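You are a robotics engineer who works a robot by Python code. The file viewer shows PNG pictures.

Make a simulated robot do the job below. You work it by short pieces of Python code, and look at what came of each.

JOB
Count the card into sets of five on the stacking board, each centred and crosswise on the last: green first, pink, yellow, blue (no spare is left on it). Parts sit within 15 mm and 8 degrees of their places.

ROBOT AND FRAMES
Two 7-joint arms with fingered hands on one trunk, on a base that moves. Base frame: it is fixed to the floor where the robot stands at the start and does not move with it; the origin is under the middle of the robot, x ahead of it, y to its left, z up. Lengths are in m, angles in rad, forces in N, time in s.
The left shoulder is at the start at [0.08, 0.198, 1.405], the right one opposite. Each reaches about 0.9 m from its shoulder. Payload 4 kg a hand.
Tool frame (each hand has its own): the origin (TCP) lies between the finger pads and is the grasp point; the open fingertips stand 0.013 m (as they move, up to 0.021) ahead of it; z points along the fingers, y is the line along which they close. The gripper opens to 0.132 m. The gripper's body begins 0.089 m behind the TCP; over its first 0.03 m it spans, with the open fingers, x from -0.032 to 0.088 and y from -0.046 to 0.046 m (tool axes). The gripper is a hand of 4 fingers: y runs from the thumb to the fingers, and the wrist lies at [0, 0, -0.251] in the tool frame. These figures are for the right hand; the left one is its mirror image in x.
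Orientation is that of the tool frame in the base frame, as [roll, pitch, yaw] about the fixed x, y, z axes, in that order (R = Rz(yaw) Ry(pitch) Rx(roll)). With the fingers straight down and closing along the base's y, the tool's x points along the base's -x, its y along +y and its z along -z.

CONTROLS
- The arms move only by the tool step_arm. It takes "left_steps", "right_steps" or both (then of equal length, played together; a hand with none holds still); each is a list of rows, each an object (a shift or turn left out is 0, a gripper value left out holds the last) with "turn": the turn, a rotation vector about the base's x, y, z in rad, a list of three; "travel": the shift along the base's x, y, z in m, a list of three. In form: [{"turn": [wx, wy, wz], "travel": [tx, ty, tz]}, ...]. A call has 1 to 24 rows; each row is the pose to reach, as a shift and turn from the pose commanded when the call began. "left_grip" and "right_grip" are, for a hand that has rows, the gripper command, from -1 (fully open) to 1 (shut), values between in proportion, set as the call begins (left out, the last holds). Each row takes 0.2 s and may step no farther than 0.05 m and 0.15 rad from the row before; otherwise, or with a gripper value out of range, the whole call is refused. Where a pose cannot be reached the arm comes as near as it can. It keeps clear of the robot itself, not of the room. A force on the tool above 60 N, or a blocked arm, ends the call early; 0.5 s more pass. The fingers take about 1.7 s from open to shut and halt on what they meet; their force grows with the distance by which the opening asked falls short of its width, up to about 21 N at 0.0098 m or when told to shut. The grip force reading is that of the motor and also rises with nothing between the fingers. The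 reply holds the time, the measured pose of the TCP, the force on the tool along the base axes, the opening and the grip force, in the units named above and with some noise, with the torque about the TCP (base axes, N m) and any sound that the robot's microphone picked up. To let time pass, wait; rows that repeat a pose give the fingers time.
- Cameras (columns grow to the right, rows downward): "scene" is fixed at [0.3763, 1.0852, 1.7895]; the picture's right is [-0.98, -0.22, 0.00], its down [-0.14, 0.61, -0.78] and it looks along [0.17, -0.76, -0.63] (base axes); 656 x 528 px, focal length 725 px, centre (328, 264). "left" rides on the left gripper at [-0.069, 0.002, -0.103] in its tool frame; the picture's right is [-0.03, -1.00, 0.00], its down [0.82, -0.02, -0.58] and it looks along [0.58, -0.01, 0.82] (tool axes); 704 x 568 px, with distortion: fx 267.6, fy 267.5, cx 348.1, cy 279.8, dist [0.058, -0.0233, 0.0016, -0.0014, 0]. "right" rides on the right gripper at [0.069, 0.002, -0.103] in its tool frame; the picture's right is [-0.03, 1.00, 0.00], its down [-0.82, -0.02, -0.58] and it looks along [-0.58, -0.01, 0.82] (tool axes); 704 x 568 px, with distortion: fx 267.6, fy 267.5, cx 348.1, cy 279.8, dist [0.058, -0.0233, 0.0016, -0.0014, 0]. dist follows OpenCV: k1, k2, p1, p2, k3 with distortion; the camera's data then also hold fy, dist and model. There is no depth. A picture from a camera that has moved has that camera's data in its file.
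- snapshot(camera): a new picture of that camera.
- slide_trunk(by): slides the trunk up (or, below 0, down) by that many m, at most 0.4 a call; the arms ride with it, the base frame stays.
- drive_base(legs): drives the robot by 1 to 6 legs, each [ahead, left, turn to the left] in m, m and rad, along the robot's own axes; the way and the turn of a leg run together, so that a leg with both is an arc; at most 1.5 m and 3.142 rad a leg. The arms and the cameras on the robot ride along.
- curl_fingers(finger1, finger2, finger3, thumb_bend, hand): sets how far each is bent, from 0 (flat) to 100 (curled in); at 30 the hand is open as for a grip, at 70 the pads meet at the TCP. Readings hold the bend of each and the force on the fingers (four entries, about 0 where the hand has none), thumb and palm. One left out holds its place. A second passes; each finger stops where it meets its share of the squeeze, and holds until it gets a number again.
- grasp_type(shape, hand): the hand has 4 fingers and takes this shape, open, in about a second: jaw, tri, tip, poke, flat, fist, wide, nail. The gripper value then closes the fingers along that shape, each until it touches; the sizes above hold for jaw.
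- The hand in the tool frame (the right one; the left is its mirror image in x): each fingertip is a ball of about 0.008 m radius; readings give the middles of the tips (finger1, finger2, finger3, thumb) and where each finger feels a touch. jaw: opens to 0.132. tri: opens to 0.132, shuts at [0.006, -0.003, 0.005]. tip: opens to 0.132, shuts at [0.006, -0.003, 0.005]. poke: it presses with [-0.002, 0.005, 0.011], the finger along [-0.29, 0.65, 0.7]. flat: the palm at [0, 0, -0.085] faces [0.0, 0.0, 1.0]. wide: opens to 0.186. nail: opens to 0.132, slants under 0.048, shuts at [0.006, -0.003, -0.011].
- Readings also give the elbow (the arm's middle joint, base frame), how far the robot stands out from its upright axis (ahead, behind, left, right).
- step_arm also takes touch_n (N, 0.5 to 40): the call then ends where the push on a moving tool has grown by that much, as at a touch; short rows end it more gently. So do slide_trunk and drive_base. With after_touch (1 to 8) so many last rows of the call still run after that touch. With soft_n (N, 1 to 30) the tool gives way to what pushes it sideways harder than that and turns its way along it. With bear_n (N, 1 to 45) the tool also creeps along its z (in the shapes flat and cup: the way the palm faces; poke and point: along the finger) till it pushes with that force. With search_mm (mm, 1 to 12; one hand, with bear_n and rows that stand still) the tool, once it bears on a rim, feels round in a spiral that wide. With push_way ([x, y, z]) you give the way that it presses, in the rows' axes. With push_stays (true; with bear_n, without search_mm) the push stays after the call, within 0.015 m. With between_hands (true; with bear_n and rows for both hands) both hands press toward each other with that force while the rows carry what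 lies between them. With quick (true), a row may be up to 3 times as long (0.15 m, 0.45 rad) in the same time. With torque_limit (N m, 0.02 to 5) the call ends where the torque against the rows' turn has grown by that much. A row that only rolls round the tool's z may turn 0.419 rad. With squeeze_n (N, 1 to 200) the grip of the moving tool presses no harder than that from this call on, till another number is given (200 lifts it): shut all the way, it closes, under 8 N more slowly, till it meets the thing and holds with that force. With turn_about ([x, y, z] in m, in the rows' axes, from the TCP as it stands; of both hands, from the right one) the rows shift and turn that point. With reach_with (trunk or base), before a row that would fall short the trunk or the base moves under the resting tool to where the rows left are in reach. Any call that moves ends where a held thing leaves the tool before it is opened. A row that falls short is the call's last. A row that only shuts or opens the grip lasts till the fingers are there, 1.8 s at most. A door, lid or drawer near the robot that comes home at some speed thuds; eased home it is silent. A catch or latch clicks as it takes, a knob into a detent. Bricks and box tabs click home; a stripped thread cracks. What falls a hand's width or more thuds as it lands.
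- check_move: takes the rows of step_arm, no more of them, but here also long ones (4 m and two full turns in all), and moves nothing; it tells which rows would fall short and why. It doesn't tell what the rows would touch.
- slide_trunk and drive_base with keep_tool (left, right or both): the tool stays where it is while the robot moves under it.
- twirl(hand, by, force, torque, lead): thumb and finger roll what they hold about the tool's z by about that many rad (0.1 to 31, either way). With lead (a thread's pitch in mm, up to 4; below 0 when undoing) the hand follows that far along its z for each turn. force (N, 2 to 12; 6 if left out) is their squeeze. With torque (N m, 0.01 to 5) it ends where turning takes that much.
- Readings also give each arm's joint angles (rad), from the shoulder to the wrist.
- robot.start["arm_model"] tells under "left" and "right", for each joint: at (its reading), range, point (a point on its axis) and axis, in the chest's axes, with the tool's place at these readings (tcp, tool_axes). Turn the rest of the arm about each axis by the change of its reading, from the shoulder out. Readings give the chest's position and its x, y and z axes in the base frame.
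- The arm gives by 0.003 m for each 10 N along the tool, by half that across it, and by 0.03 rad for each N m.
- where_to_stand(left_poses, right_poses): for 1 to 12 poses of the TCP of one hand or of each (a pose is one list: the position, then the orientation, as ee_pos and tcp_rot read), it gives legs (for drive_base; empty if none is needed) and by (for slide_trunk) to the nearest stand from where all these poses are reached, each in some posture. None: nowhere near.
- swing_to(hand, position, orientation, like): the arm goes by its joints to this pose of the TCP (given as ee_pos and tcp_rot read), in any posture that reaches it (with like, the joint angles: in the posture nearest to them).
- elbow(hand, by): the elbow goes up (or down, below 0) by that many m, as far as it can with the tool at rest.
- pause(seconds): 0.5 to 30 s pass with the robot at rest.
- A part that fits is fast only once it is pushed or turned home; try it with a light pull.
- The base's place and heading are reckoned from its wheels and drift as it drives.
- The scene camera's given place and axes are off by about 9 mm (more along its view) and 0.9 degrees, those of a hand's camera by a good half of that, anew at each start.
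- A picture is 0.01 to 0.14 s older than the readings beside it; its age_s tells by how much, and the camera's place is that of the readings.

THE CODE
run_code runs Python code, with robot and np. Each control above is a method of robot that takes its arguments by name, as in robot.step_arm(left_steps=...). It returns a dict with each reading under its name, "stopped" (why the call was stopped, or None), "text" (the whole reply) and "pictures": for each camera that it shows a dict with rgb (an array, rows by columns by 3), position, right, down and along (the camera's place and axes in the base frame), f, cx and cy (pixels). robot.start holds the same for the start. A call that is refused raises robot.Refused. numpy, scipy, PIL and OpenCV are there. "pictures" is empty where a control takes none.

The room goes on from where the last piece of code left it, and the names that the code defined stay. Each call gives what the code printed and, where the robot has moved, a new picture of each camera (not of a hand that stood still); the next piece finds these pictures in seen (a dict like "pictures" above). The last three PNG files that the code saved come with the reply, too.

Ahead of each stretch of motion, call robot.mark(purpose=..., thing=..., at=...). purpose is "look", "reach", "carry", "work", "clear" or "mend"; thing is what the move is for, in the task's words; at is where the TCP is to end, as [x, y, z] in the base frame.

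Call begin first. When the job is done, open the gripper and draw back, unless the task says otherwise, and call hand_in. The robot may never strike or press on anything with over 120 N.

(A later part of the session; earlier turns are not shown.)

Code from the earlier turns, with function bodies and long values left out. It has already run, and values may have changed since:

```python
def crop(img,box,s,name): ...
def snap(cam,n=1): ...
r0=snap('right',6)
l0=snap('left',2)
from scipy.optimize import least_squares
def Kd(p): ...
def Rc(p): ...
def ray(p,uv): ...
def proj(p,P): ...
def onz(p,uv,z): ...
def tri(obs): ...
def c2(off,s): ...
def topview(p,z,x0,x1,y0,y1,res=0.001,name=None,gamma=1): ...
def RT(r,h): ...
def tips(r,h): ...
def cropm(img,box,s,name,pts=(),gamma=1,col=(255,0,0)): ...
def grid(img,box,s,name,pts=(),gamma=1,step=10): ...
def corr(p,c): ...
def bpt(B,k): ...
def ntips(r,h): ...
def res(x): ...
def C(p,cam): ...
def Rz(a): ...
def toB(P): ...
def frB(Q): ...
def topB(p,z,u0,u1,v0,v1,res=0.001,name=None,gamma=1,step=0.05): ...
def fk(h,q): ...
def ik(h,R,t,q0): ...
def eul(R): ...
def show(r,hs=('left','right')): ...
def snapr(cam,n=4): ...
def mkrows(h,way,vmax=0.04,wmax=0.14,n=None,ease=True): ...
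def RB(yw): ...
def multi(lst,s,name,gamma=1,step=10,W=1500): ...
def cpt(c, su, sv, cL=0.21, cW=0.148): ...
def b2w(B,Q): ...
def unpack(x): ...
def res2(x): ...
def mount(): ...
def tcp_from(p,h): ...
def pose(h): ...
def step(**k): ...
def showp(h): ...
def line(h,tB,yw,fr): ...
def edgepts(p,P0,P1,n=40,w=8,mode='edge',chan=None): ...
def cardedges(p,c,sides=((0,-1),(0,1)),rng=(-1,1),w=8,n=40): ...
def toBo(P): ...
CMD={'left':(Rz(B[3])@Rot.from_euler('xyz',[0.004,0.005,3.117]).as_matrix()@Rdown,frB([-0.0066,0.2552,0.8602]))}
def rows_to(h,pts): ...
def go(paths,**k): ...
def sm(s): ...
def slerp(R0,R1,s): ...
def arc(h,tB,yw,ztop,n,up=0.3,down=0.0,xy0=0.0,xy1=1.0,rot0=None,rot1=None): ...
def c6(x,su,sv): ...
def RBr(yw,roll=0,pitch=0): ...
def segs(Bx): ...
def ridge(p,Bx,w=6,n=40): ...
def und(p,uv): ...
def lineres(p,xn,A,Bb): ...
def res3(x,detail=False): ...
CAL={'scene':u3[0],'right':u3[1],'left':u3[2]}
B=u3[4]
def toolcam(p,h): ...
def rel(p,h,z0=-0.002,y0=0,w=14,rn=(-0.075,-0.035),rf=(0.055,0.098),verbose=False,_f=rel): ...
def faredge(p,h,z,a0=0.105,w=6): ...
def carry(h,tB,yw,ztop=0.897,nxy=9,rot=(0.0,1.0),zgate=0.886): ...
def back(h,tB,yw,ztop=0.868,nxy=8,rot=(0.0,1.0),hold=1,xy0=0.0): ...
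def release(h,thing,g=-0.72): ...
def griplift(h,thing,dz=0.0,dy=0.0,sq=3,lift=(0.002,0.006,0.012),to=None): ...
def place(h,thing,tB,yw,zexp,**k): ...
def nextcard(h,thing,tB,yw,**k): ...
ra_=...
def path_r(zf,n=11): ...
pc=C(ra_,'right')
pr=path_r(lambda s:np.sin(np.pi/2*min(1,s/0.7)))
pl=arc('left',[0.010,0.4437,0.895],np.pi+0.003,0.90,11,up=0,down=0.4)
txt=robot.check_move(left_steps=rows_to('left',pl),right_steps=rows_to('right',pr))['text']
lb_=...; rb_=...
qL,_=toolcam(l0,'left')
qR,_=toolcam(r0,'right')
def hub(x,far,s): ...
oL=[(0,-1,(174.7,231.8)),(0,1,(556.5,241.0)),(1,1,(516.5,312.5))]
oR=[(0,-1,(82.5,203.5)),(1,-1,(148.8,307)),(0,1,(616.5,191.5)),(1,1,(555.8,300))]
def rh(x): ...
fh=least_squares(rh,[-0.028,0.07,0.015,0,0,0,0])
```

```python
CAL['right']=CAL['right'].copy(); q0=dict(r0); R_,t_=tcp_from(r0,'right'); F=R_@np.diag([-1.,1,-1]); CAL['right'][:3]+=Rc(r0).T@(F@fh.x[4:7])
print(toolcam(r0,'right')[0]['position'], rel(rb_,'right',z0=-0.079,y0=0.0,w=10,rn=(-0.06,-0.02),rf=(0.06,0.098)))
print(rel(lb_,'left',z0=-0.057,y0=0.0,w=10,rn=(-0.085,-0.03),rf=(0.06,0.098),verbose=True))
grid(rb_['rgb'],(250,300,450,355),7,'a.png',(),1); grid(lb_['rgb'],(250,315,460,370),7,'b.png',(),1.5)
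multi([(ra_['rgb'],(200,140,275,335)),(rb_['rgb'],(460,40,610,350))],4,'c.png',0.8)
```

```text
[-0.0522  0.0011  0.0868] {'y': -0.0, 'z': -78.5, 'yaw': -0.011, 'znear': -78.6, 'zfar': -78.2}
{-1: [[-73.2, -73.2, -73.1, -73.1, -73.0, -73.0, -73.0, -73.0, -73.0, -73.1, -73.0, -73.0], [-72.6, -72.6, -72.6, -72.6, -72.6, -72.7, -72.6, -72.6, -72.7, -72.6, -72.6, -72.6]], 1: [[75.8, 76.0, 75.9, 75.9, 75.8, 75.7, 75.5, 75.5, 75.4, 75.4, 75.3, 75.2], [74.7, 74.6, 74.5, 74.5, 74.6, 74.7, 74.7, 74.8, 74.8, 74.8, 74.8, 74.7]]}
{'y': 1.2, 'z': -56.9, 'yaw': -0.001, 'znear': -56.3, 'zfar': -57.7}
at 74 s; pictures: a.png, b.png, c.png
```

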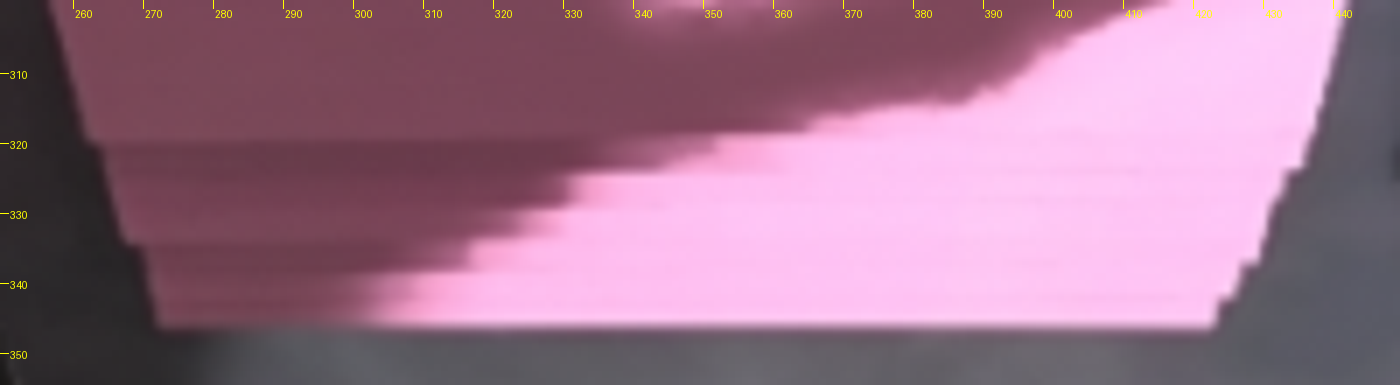

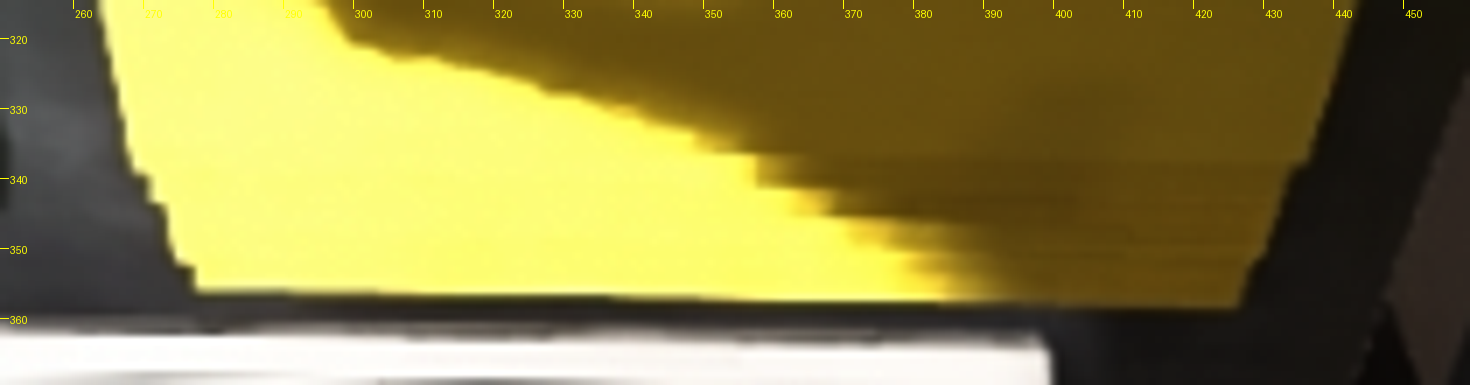

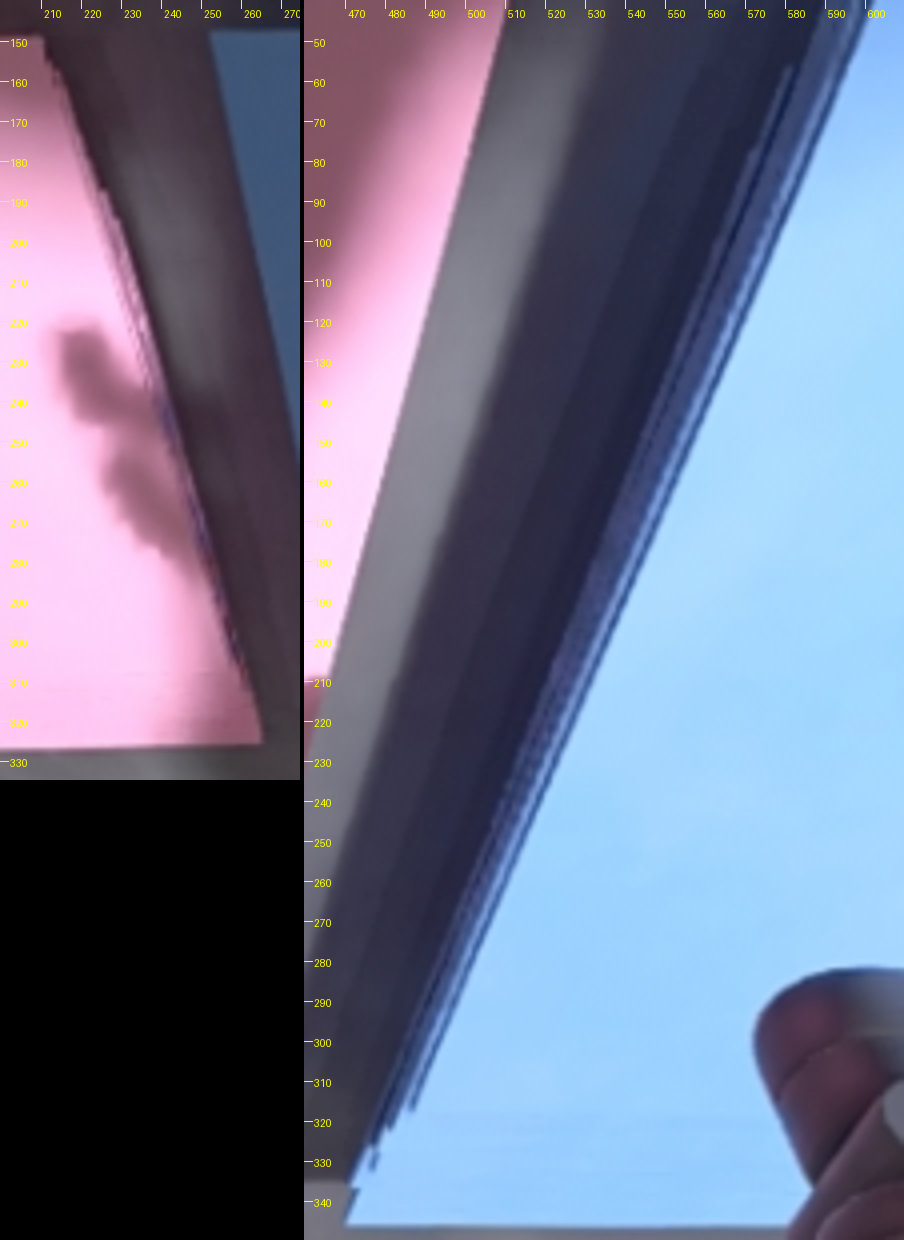

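```python
q,_=toolcam(rb_,'right'); fe=[onz(q,uv,-0.0785) for uv in ((262.3,319.8),(350,319.0),(437,318.5))]; print(fe)
cu=toB(CMD['right'][1])[0]+np.mean([a[0] for a in fe])-0.105; print(cu)
tB=np.array([cu,-0.443,0.8435]); a=toB(CMD['right'][1]); R0=CMD['right'][0]; YP=-0.011
robot.mark(purpose='reach',thing='pink card',at=[float(x) for x in frB(tB)])
r=go({'right':[(a+(tB-a)*s,slerp(R0,RBr(YP),min(1,s*1.3))) for s in (0.15,0.45,0.75,0.93,1.0)]},right_grip=-0.72); show(r,['right']); showp('right')
RNG={'left':dict(rn=(-0.075,-0.035),rf=(0.055,0.098)),'right':dict(rn=(-0.055,-0.035),rf=(0.06,0.098))}
_rel0=rel
def rel(p,h,z0=-0.002,y0=0,w=14,verbose=False,**k): return _rel0(p,h,z0,y0,w,verbose=verbose,**{**RNG[h],**k})
pg=snapr('right',4); z=rel(pg,'right',z0=-0.0022,w=8,verbose=True); print(z,faredge(pg,'right',z['z']/1000))
```

```text
[array([ 0.1085, -0.0751, -0.0785]), array([ 0.109 , -0.0007, -0.0785]), array([ 0.1093,  0.0729, -0.0785])]
-0.0010561044939314257
t 75.3 stopped None
right B [ 0.0007 -0.4456  0.8403] rot [ 0.004 -0.    -0.002] F [0.5, 0.3, 0.6] gap 0.1595 gf 0.2 ff [0.0, 0.0, 0.0, 0.1, 0.0, 0.0]
["right joints allow a turn about the tool's z of: [2.618, -3.491]"]
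right true TCP in B [ 0.0009 -0.4467  0.8414] rpy [ 0.0007  0.0014 -0.0033]
{-1: [[-73.0, -73.0, -73.1, -73.1, -73.1, -73.1, -73.1, -73.1, -73.1, -73.1, -73.1, -73.1], [-73.6, -73.7, -73.7, -73.7, -73.7, -73.7, -73.7, -73.8, -73.8, -73.8, -73.8, -73.8]], 1: [[77.1, 77.1, 77.1, 77.1, 77.1, 77.2, 77.2, 77.2, 77.2, 77.2, 77.3, 77.3], [77.8, 77.8, 77.7, 77.7, 77.7, 77.8, 77.8, 77.8, 77.8, 77.9, 78.0, 77.9]]}
{'y': 2.0, 'z': -0.1, 'yaw': -0.0001, 'znear': -0.3, 'zfar': 0.4} [110.2, 109.3]
at 75 s; pictures: scene, right
```

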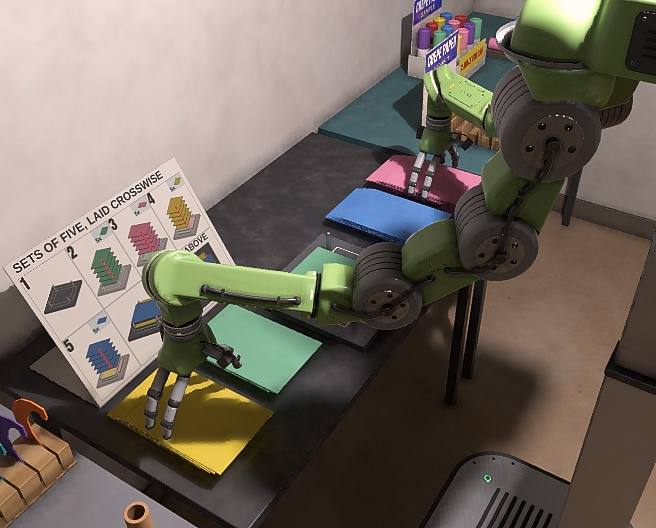

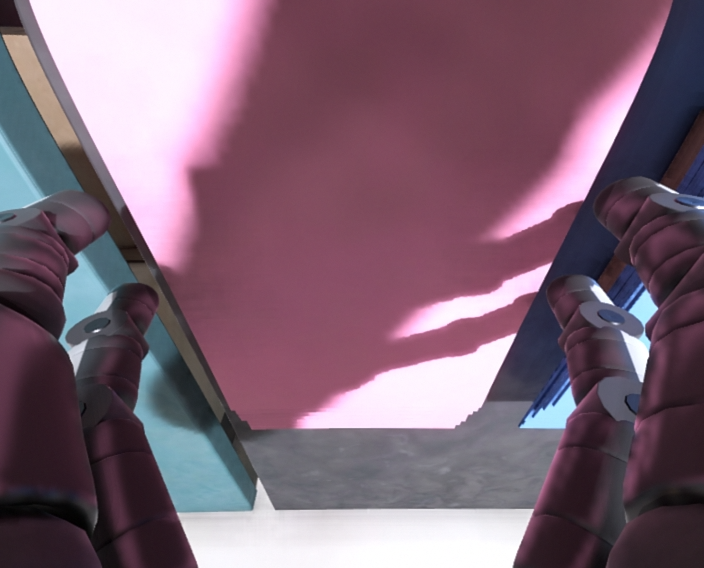

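```python
z=rel(pg,'right',z0=-0.0001,y0=0.002,w=6,verbose=True); print(z,faredge(pg,'right',z['z']/1000))
def nudge(h,d):
    R0,t0=CMD[h]; return go({h:[(toB(t0)+np.array(d),R0)]})
r=nudge('right',[0,z['y']/1000,(z['z']+2.2)/1000]); showp('right')
pg=snapr('right',4); z=rel(pg,'right',z0=-0.0022,w=10); print(z,faredge(pg,'right',z['z']/1000)); grid(pg['rgb'],(200,380,510,440),5,'b.png');
```

```text
{-1: [[-71.6, -71.6, -71.6, -71.6, -71.6, -71.6, -71.7, -71.7, -71.7, -71.7, -71.7, -71.7], [-72.2, -72.2, -72.2, -72.2, -72.2, -72.3, -72.3, -72.3, -72.3, -72.3, -72.3, -72.4]], 1: [[75.7, 75.7, 75.7, 75.8, 75.8, 75.8, 75.8, 75.8, 75.8, 75.8, 75.9, 75.9], [76.3, 76.3, 76.2, 76.2, 76.2, 76.3, 76.3, 76.3, 76.4, 76.4, 76.5, 76.4]]}
{'y': 2.0, 'z': -0.0, 'yaw': -0.0007, 'znear': -0.3, 'zfar': 0.4} [110.0, 110.4]
right true TCP in B [-0.0006 -0.4434  0.8442] rpy [-0.0015  0.0006 -0.0021]
{'y': -0.1, 'z': -3.2, 'yaw': -0.001, 'znear': -3.3, 'zfar': -3.1} [108.9, 111.0]
at 76 s; pictures: scene, right, b.png
```

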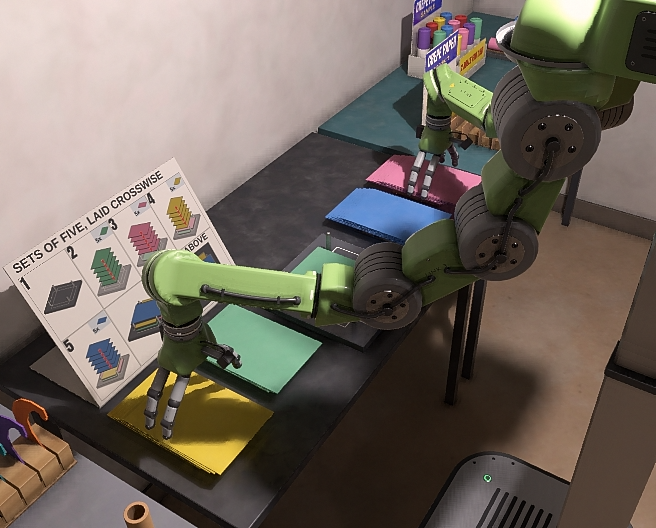

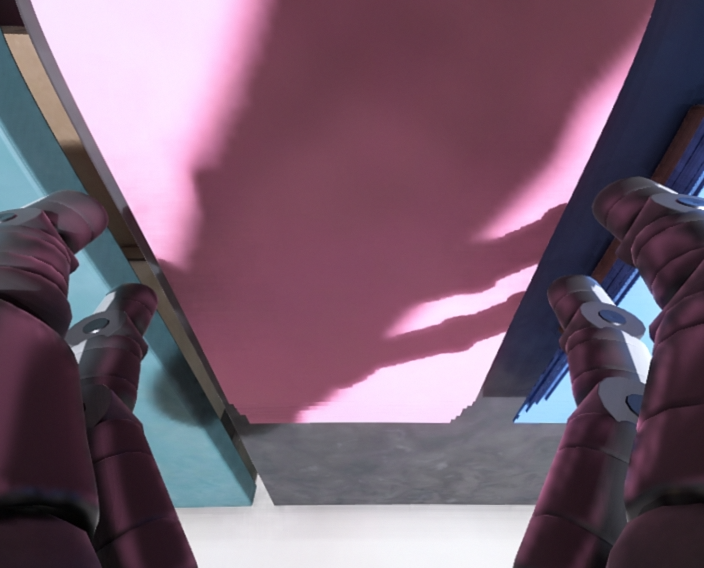

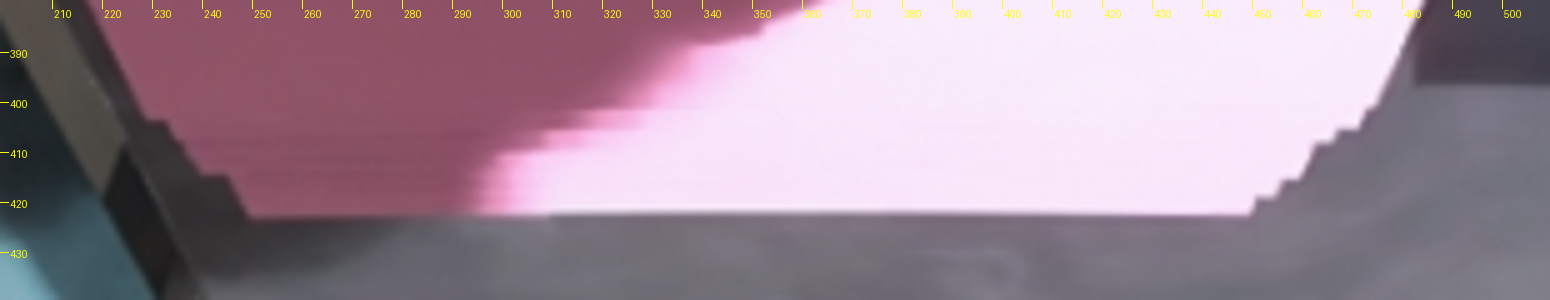

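```python
q,_=toolcam(pg,'right'); print([onz(q,uv,-0.0032) for uv in ((228.5,403.3),(474.8,401.3))])
sA=snapr('scene',6)
p0,p1=griplift('right','pink card',dz=-0.0008)
sB=snapr('scene',6)
multi([(sA['rgb'],(355,140,490,215)),(sB['rgb'],(355,140,490,215))],6,'a.png',0.7,W=1700)
multi([(p0['rgb'],(200,380,510,440)),(p1['rgb'],(200,380,510,440))],5,'b.png')
```

```text
[array([ 0.1043, -0.0744, -0.0032]), array([ 0.1043,  0.0741, -0.0032])]
closed: gap 0.1454 ff [1.8 2.4 2.2 1.6] F [0.1, -0.2, 2.2] None
{'y': -0.2, 'z': -3.6, 'yaw': -0.0004, 'znear': -3.7, 'zfar': -3.3}
lifted: gap 0.1448 ff [1.6 2.  2.1 1.4] None
{'y': -0.1, 'z': -4.3, 'yaw': -0.0002, 'znear': -4.6, 'zfar': -3.9} [105.6, 104.5]
at 78 s; pictures: scene, right, a.png, b.png
```

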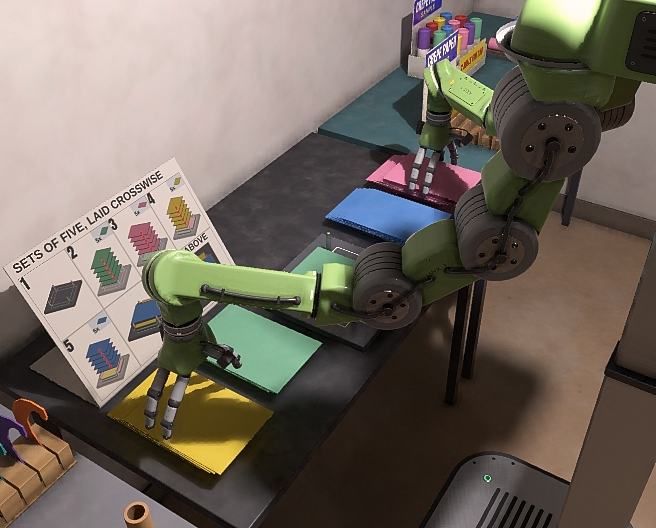

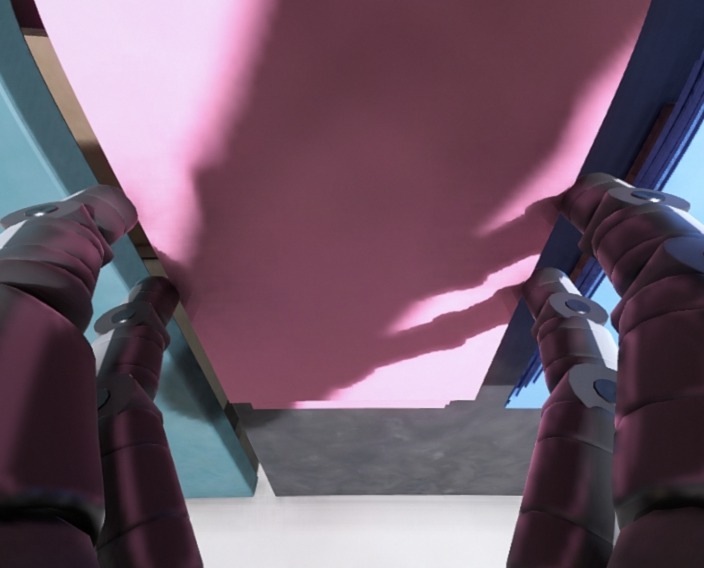

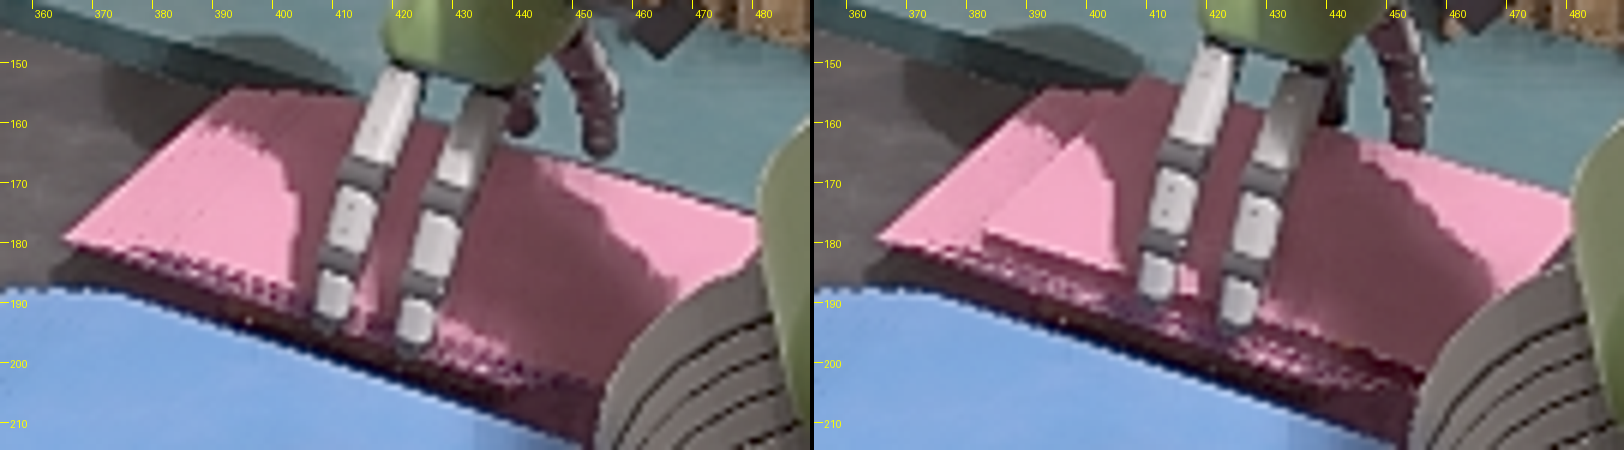

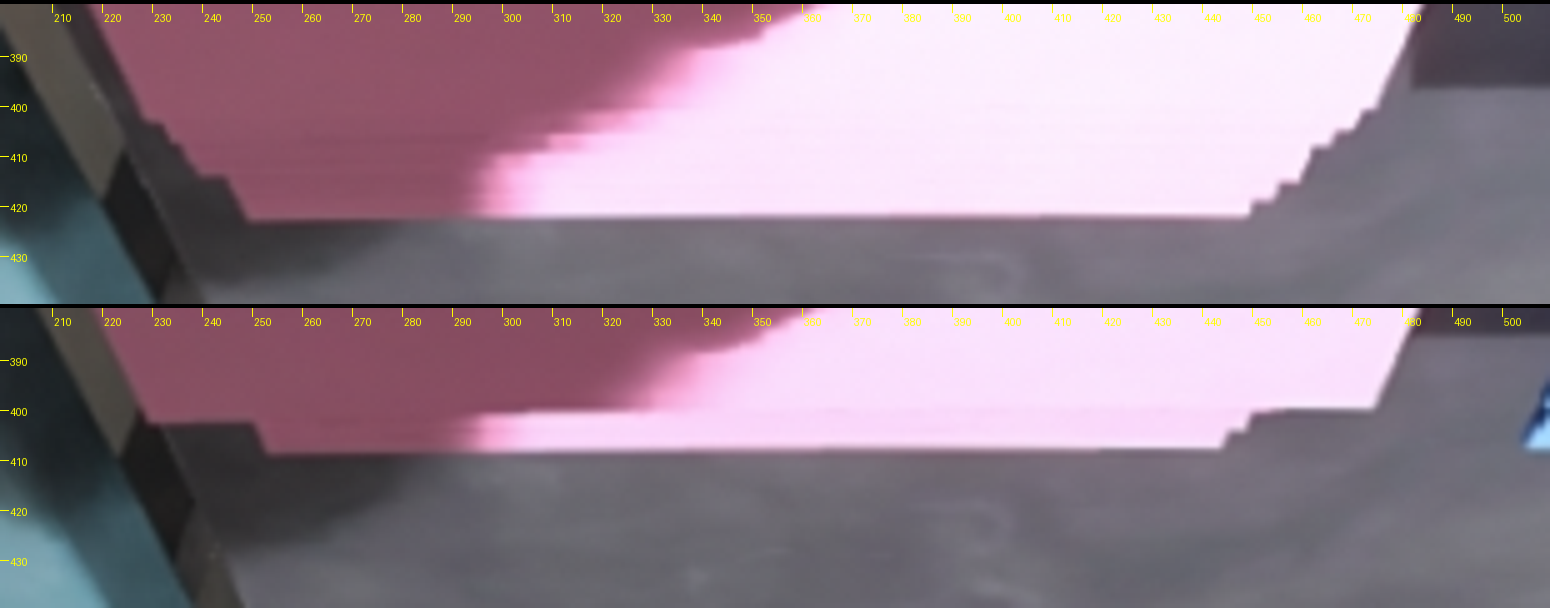

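```python
def trap(s,ramp=0.18):
    s=np.clip(s,0,1); v=1/(1-ramp)
    return v*s*s/(2*ramp) if s<ramp else (1-v*(1-s)**2/(2*ramp) if s>1-ramp else v*(s-ramp/2))
def carry90(h,tB,yw,ztop=0.899,n=14,zgate=0.887):
    R0,t0=CMD[h]; a=toB(t0); b=np.array(tB,float); R1=RBr(yw); pts=[]
    for i in range(1,n+1):
        s=i/n; p=a+(b-a)*sm(s); p[2]=a[2]+(ztop-a[2])*np.sin(np.pi/2*min(1,s/0.25))**1.5+(zgate-ztop)*sm((s-0.8)/0.3)/sm(0.2/0.3)
        pts.append((p,slerp(R0,R1,trap(s))))
    d=zgate-b[2]; fr=(0.14,0.38,0.66,0.89,1.0) if d>0.04 else (0.2,0.52,0.84,1.0)
    for f_ in fr: pts.append((np.array([b[0],b[1],zgate-d*f_]),R1))
    return pts
YB=np.pi/2-0.009
p=carry90('right',[0.0,0.0024,0.8393],YB); txt=robot.check_move(right_steps=rows_to('right',p))['text']; print(txt)
if 'every row' in txt:
    r=go({'right':p[:14]}); show(r,['right']); showp('right')
    ph=snapr('right',4); print(rel(ph,'right',z0=-0.0045,w=5)); grid(ph['rgb'],(0,0,704,568),2,'a.png',proj(C(ph,'right'),np.array([bpt(B,('P',a,b)) for a in(-1,1) for b in (-1,1)])),0.8,50)
```

```text
every row is in reach
right fingertips at the last pose, as now bent (base frame): [[0.51, -0.039, 0.836], [0.523, -0.006, 0.836], [0.673, -0.063, 0.837], [0.66, -0.097, 0.837]]
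t 81.7 stopped None
right B [0.0007 0.0023 0.8853] rot [-0.003 -0.003  1.571] F [-0.4, -0.7, -1.3] gap 0.1447 gf 2.8 ff [1.2, 2.2, 1.6, 0.1, 1.5, 0.1]
["right joints allow a turn about the tool's z of: [3.316, -2.793]"]
right true TCP in B [0.0017 0.0024 0.8862] rpy [-0.0023 -0.0005  1.5673]
{'y': 0.2, 'z': -5.1, 'yaw': -0.0029, 'znear': -5.0, 'zfar': -5.1}
at 82 s; pictures: scene, right, a.png
```

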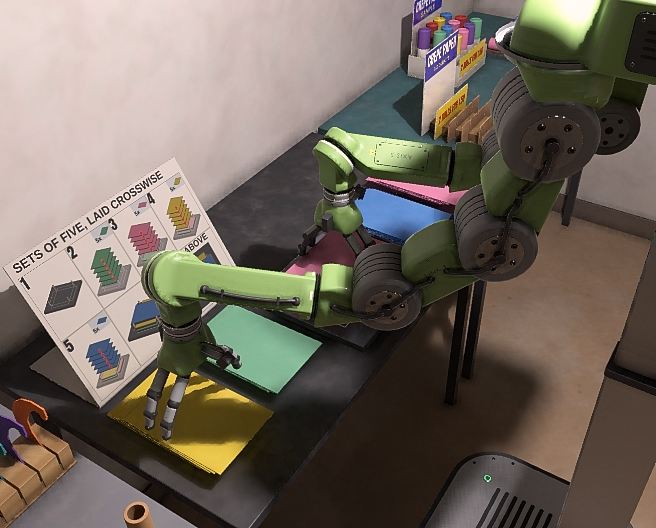

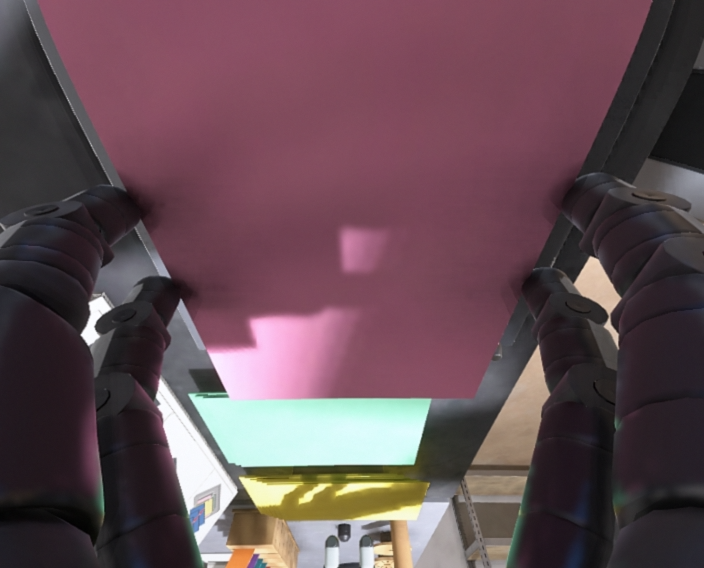

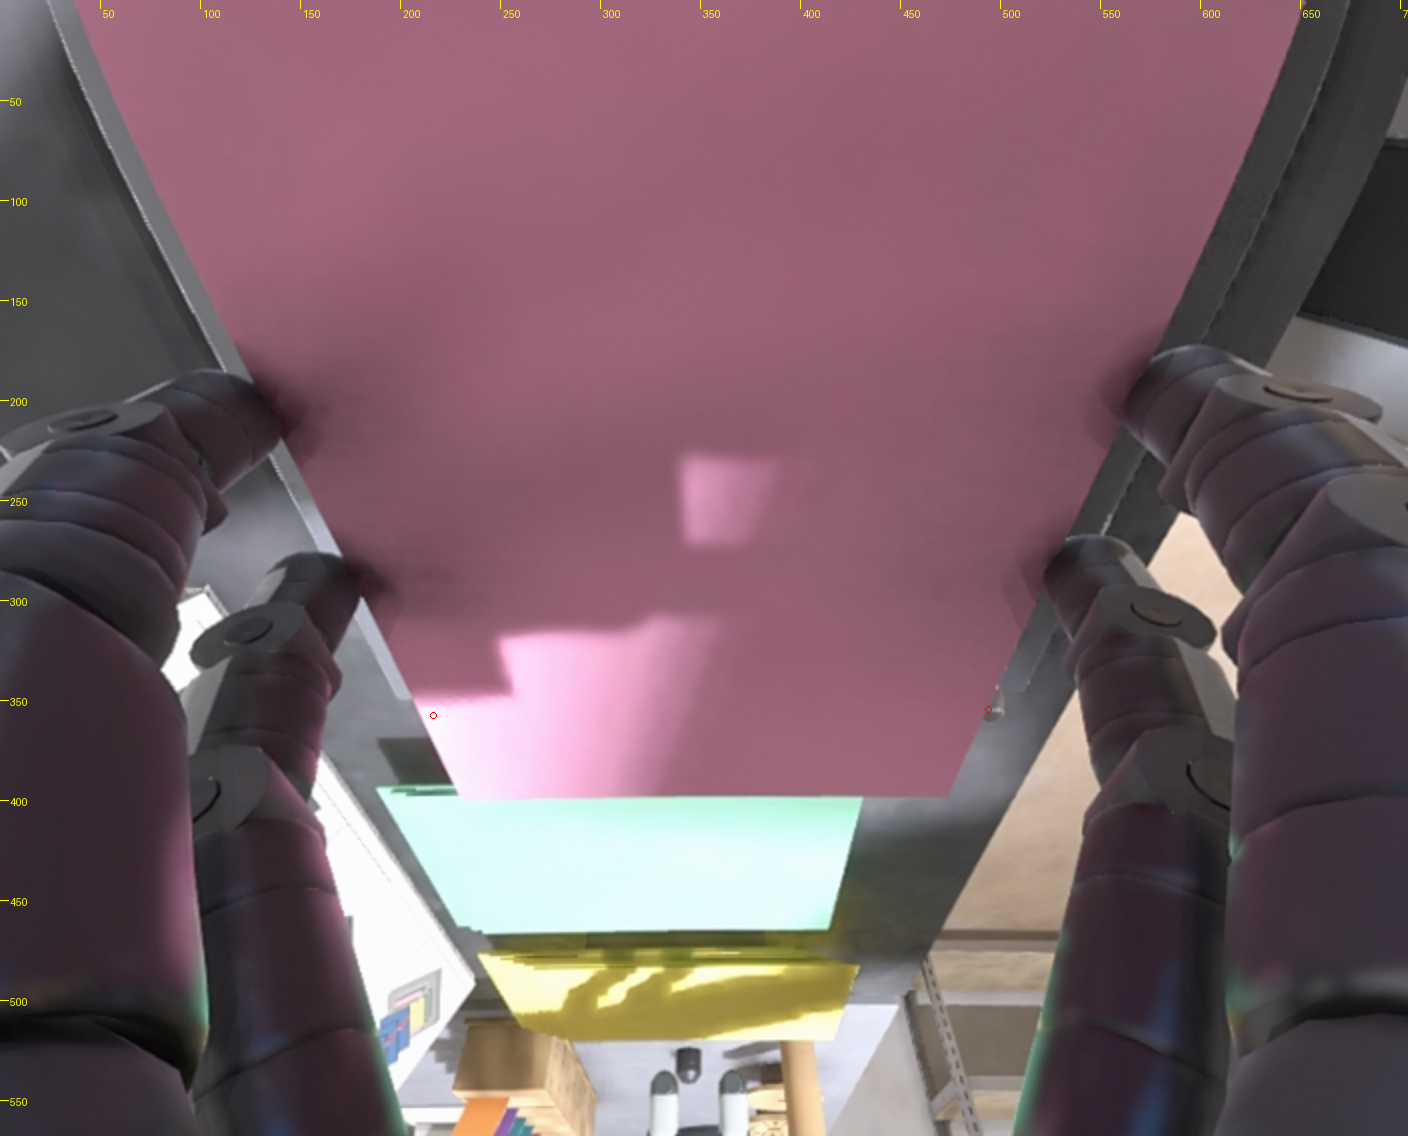

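```python
pc=C(ph,'right')
print('peg',toB(onz(pc,(497.3,355.0),0.868)))
for su in (-1,1):
    for v0,v1 in ((-0.07,-0.03),(0.085,0.125)):
        e=edgepts(pc,frB([su*0.1342,v0,0.8161]),frB([su*0.1342,v1,0.8161]),8,4); print(su,v0,np.round([toB(onz(pc,x[:2],0.8161))[0]*1000 for x in e],1))
print('corner',toB(onz(pc,(199.5,349.3),0.8161)),toB(onz(pc,(511,345),0.8161)))
grid(ph['rgb'],(470,310,540,375),10,'a.png',(),0.5);grid(ph['rgb'],(170,310,240,375),10,'b.png',(),0.8);
```

```text
peg [-0.0849  0.083   0.868 ]
-1 -0.07 [-135.2 -135.4 -135.5 -135.3 -135.3 -135.2 -135.4 -135.6]
-1 0.085 [-135.3 -134.2 -133.9 -135.3 -135.5 -135.6 -135.5 -135.5]
1 -0.07 [135.  135.  135.  135.  135.  135.2 135.1 135.2]
1 0.085 [133.  135.9 135.9 135.9 135.8 136.  136.  136. ]
corner [0.135  0.1367 0.8161] [-0.1346  0.1354  0.8161]
at 82 s; pictures: a.png, b.png
```

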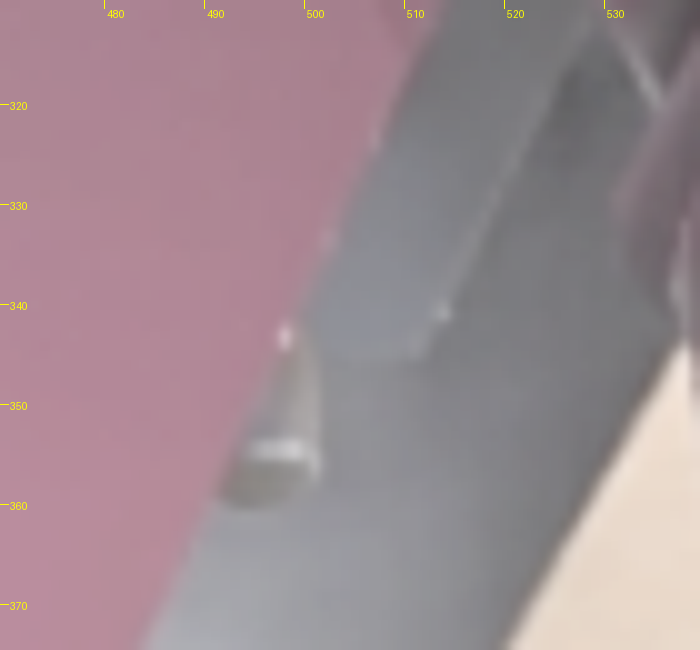

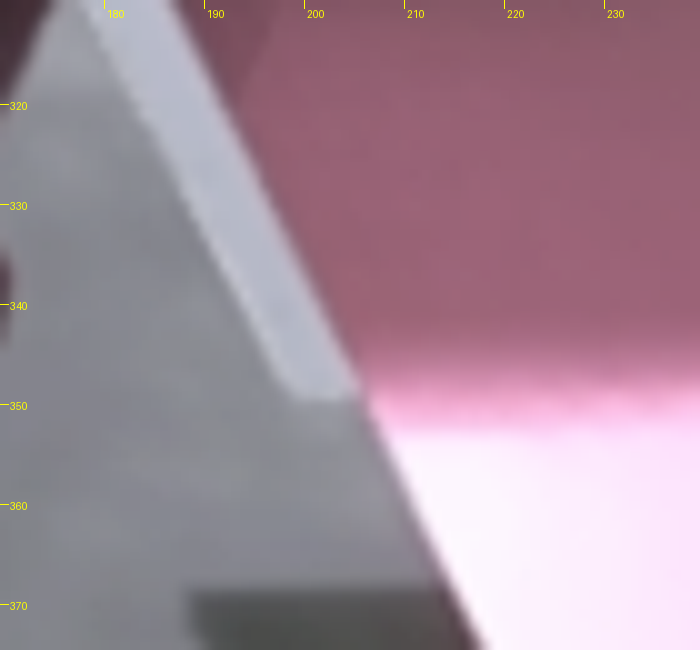

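```python
YB=np.pi/2-0.005
pts=[(np.array([-0.0013,0.0008,z]),RBr(YB)) for z in (0.882,0.870,0.855,0.844,0.8395)]
r=go({'right':pts}); show(r,['right']); showp('right')
pp=snapr('right',4); z=rel(pp,'right',z0=-0.005,w=4); print(z)
ff=np.array(r['right_finger forces'])[[0,1,2,4]]
if ff.min()>0.3 and abs(z['znear']-z['zfar'])<4:
    release('right','pink card'); pr_=snapr('right',4); print(rel(pr_,'right',z0=-0.0105,w=6),faredge(pr_,'right',-0.0105))
    grid(pr_['rgb'],(0,0,704,568),2,'a.png',(),0.8,50)
```

```text
t 83.0 stopped None
right B [-0.0005 -0.0002  0.8382] rot [-0.003  0.     1.571] F [-0.7, -0.6, -0.1] gap 0.1447 gf 3.6 ff [1.3, 2.1, 1.5, 0.0, 1.5, 0.0]
["right joints allow a turn about the tool's z of: [3.142, -2.967]"]
right true TCP in B [-0.0003 -0.0008  0.8385] rpy [0.0005 0.0011 1.566 ]
{'y': 0.2, 'z': -5.1, 'yaw': -0.0019, 'znear': -5.1, 'zfar': -5.2}
{'y': -1.0, 'z': -10.0, 'yaw': -0.0052, 'znear': -10.2, 'zfar': -9.7} [105.6, 105.8]
at 84 s; pictures: scene, right, a.png
```

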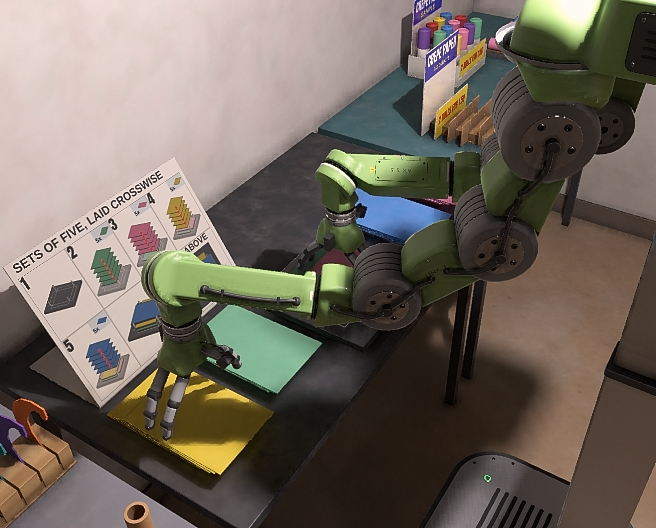

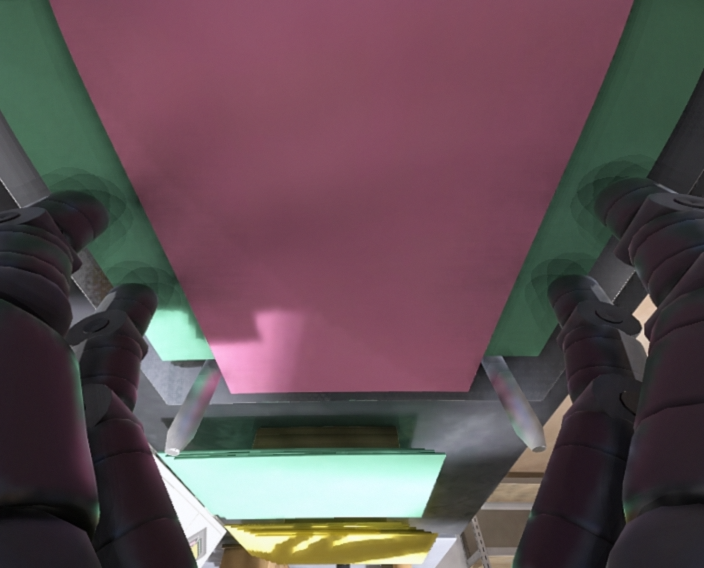

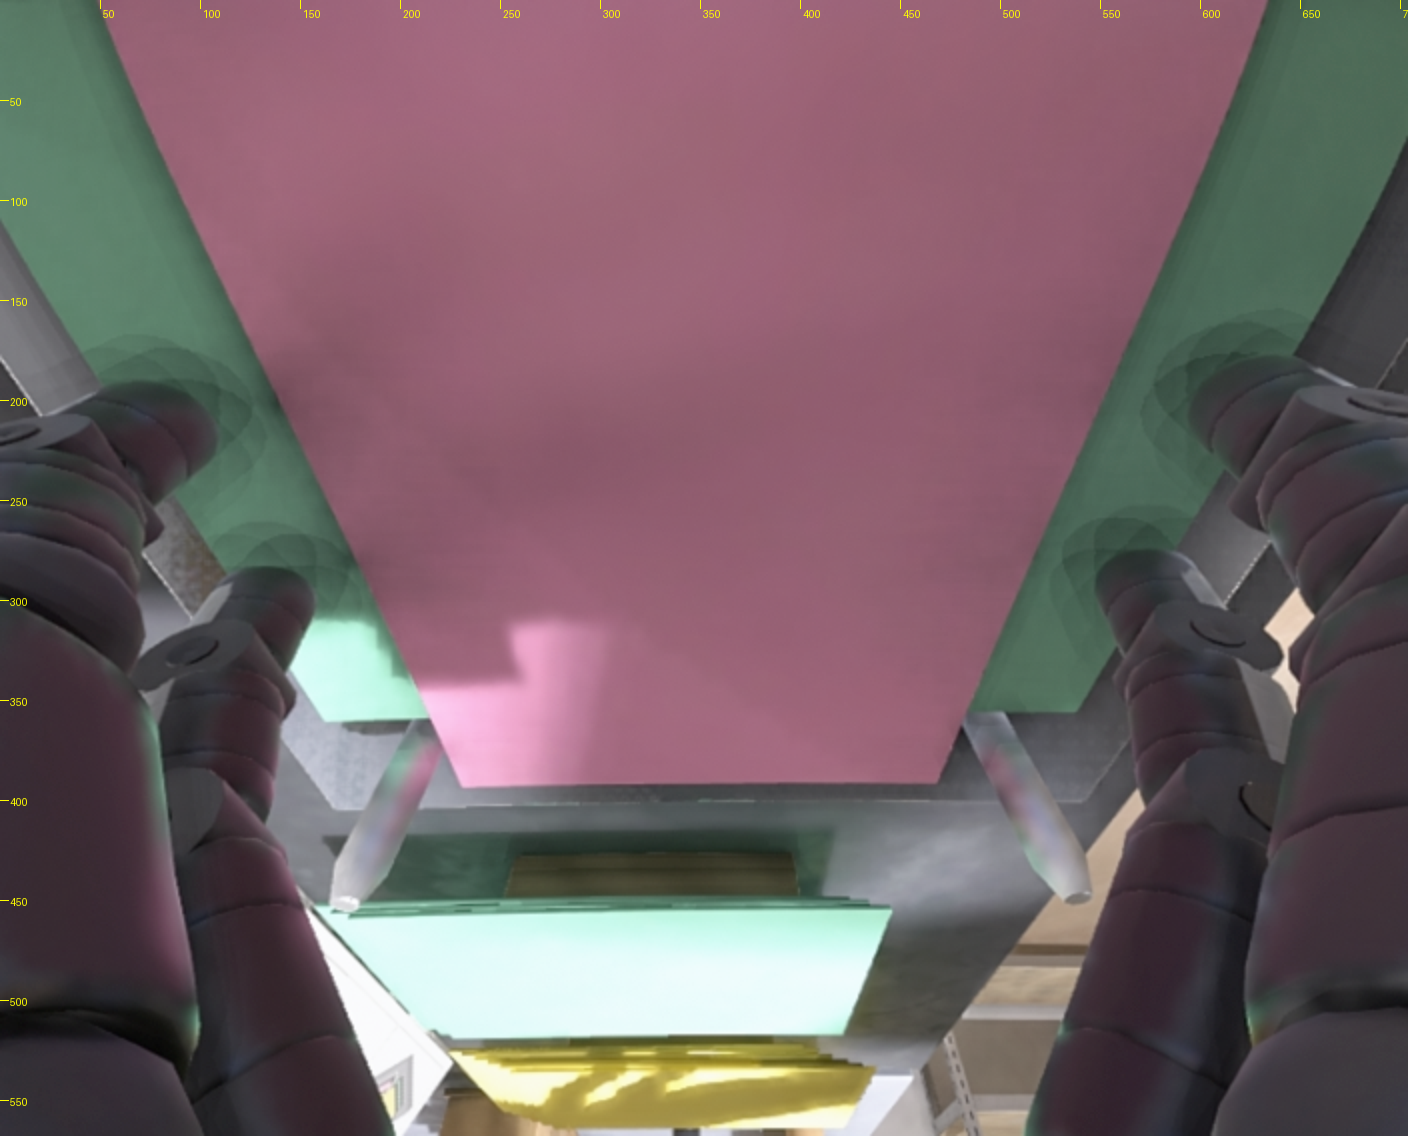

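```python
def back90(h,tB,yw,ztop=0.892,n=14):
    R0,t0=CMD[h]; a=toB(t0); b=np.array(tB,float); R1=RBr(yw); d=ztop-a[2]; pts=[(a+[0,0,d*0.2],R0)]; z1=a[2]+d*0.2; zg=b[2]+0.016
    for i in range(1,n+1):
        s=i/n; p=a+(b-a)*sm(s); p[2]=z1+(ztop-z1)*np.sin(np.pi/2*min(1,s/0.21))+(zg-ztop)*sm((s-0.7)/0.45)/sm(0.3/0.45)
        pts.append((p,slerp(R0,R1,trap(s))))
    for dz in (0.006,0.0): pts.append((b+[0,0,dz],R1))
    return pts
def nextcard(h,thing,tB,yw,**k):
    robot.mark(purpose='reach',thing=thing,at=[float(a) for a in frB(tB)])
    p=back90(h,tB,yw,**k) if h=='right' else back(h,tB,yw,hold=0,**k)
    txt=robot.check_move(**{h+'_steps':rows_to(h,p)})['text']; assert 'every row' in txt,txt
    r=go({h:p}); print(r['stopped']); showp(h)
    p=snapr(h,3); z=rel(p,h,z0=-0.0022,w=12); z=rel(p,h,z0=z['z']/1000,y0=z['y']/1000,w=7,verbose=True); print(z,faredge(p,h,z['z']/1000)); return p,z
print(np.array([a for a,b in back90('right',[0.007,-0.441,0.8436],YP)]))
pg,z=nextcard('right','pink card',[0.007,-0.441,0.8436],YP); grid(pg['rgb'],(200,380,510,440),5,'b.png');
```

```text
[[-0.0013  0.0008  0.85  ]
 [-0.0012 -0.0056  0.8714]
 [-0.0008 -0.0237  0.8868]
 [-0.0003 -0.0514  0.892 ]
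 [ 0.0003 -0.0868  0.892 ]
 [ 0.0011 -0.128   0.892 ]
 [ 0.002  -0.1731  0.892 ]
 [ 0.0029 -0.2201  0.892 ]
 [ 0.0037 -0.2671  0.892 ]
 [ 0.0046 -0.3122  0.892 ]
 [ 0.0054 -0.3534  0.8919]
 [ 0.006  -0.3888  0.8878]
 [ 0.0065 -0.4165  0.8797]
 [ 0.0069 -0.4346  0.8696]
 [ 0.007  -0.441   0.8596]
 [ 0.007  -0.441   0.8496]
 [ 0.007  -0.441   0.8436]]
None
right true TCP in B [ 0.0085 -0.4421  0.8435] rpy [-0.0012 -0.003  -0.005 ]
{-1: [[-76.0, -75.9, -75.9, -75.9, -75.8, -75.8, -75.8, -75.8, -75.8, -75.8, -75.7, -75.7], [-75.5, -75.4, -75.4, -75.4, -75.5, -75.5, -75.5, -75.4, -75.5, -75.5, -75.4, -75.5]], 1: [[72.1, 72.1, 72.1, 72.2, 72.1, 72.2, 72.2, 72.1, 72.2, 72.2, 72.2, 72.2], [72.5, 72.6, 72.6, 72.6, 72.6, 72.6, 72.7, 72.6, 72.6, 72.6, 72.6, 72.7]]}
{'y': -1.7, 'z': -4.0, 'yaw': 0.0031, 'znear': -4.1, 'zfar': -4.0} [109.9, 104.8]
at 89 s; pictures: scene, right, b.png
```

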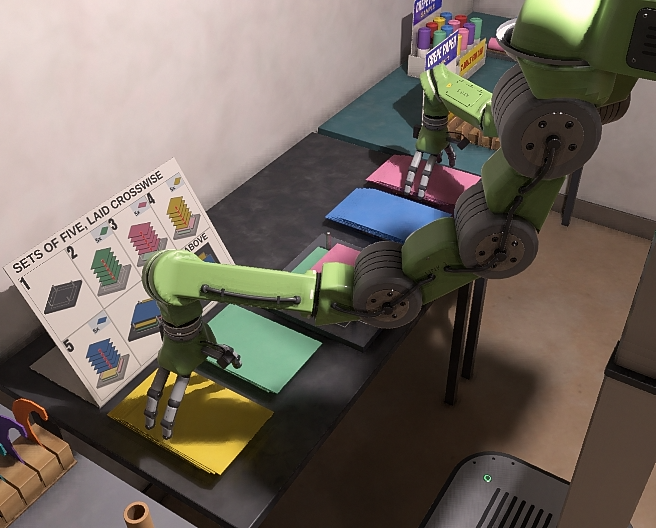

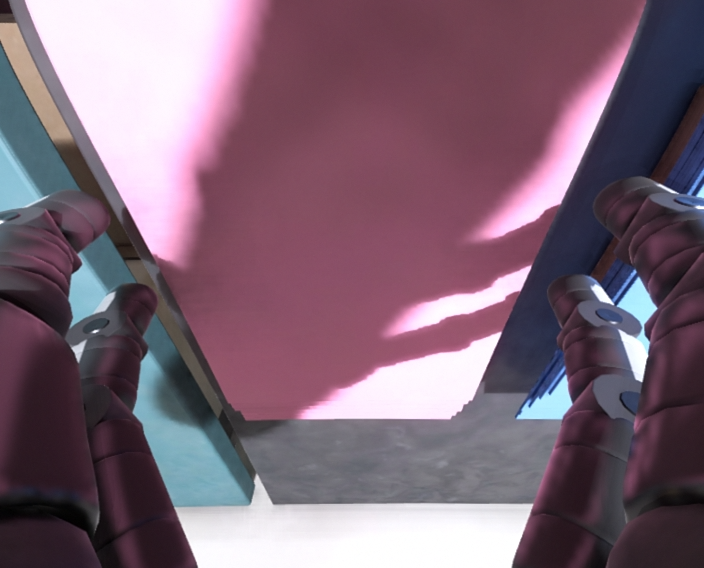

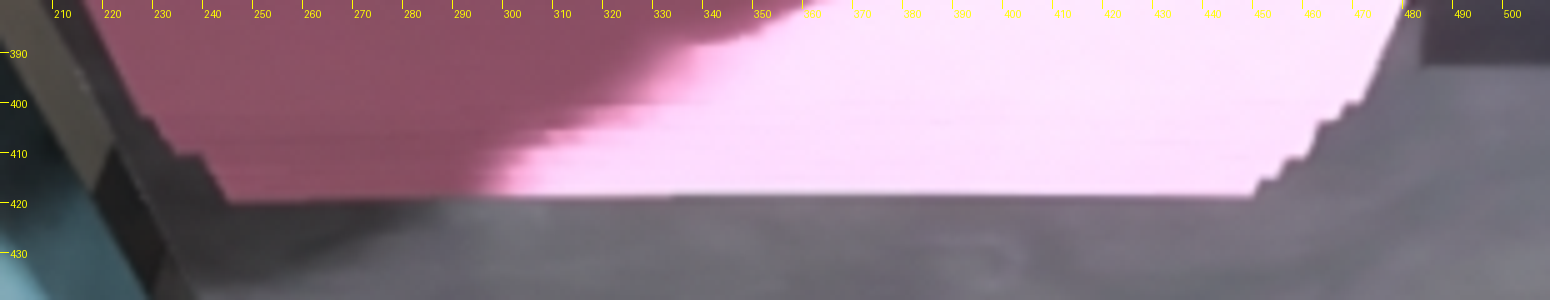

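```python
def settle(h,z,tz=-2.1):
    for it in range(2):
        if abs(z['z']-tz)<0.7 and abs(z['y'])<1.6: break
        nudge(h,[0,z['y']/1000*0.8,(z['z']-tz)/1000*0.9])
        p=snapr(h,3); z=rel(p,h,z0=tz/1000,w=10); z=rel(p,h,z0=z['z']/1000,y0=z['y']/1000,w=7); print('settled',z)
    return z
def pickcheck(h,thing,z,box):
    z=settle(h,z); sA=snapr('scene',5)
    p0,p1=griplift(h,thing); sB=snapr('scene',5)
    s=max(3,800//(box[2]-box[0])); multi([(sA['rgb'],box),(sB['rgb'],box)],s,'a.png',0.7,W=1700)
    b=(200,380,510,440) if h=='right' else (200,370,510,430)
    multi([(p0['rgb'],b)]+([(p1['rgb'],b)] if p1 else []),5,'b.png',1.3); return p0,p1
p0,p1=pickcheck('right','pink card',z,(355,140,490,215))
```

```text
settled {'y': -0.9, 'z': -2.1, 'yaw': 0.003, 'znear': -2.1, 'zfar': -2.0}
closed: gap 0.147 ff [1.9 2.1 1.8 1.8] F [0.5, 0.5, 1.5] None
{'y': -1.1, 'z': -2.2, 'yaw': -0.0019, 'znear': -2.3, 'zfar': -2.1}
lifted: gap 0.1463 ff [2.2 2.3 2.1 2.1] None
{'y': -1.8, 'z': -2.6, 'yaw': -0.0152, 'znear': -4.0, 'zfar': 0.0} [107.2, 107.7]
at 92 s; pictures: scene, right, a.png, b.png
```

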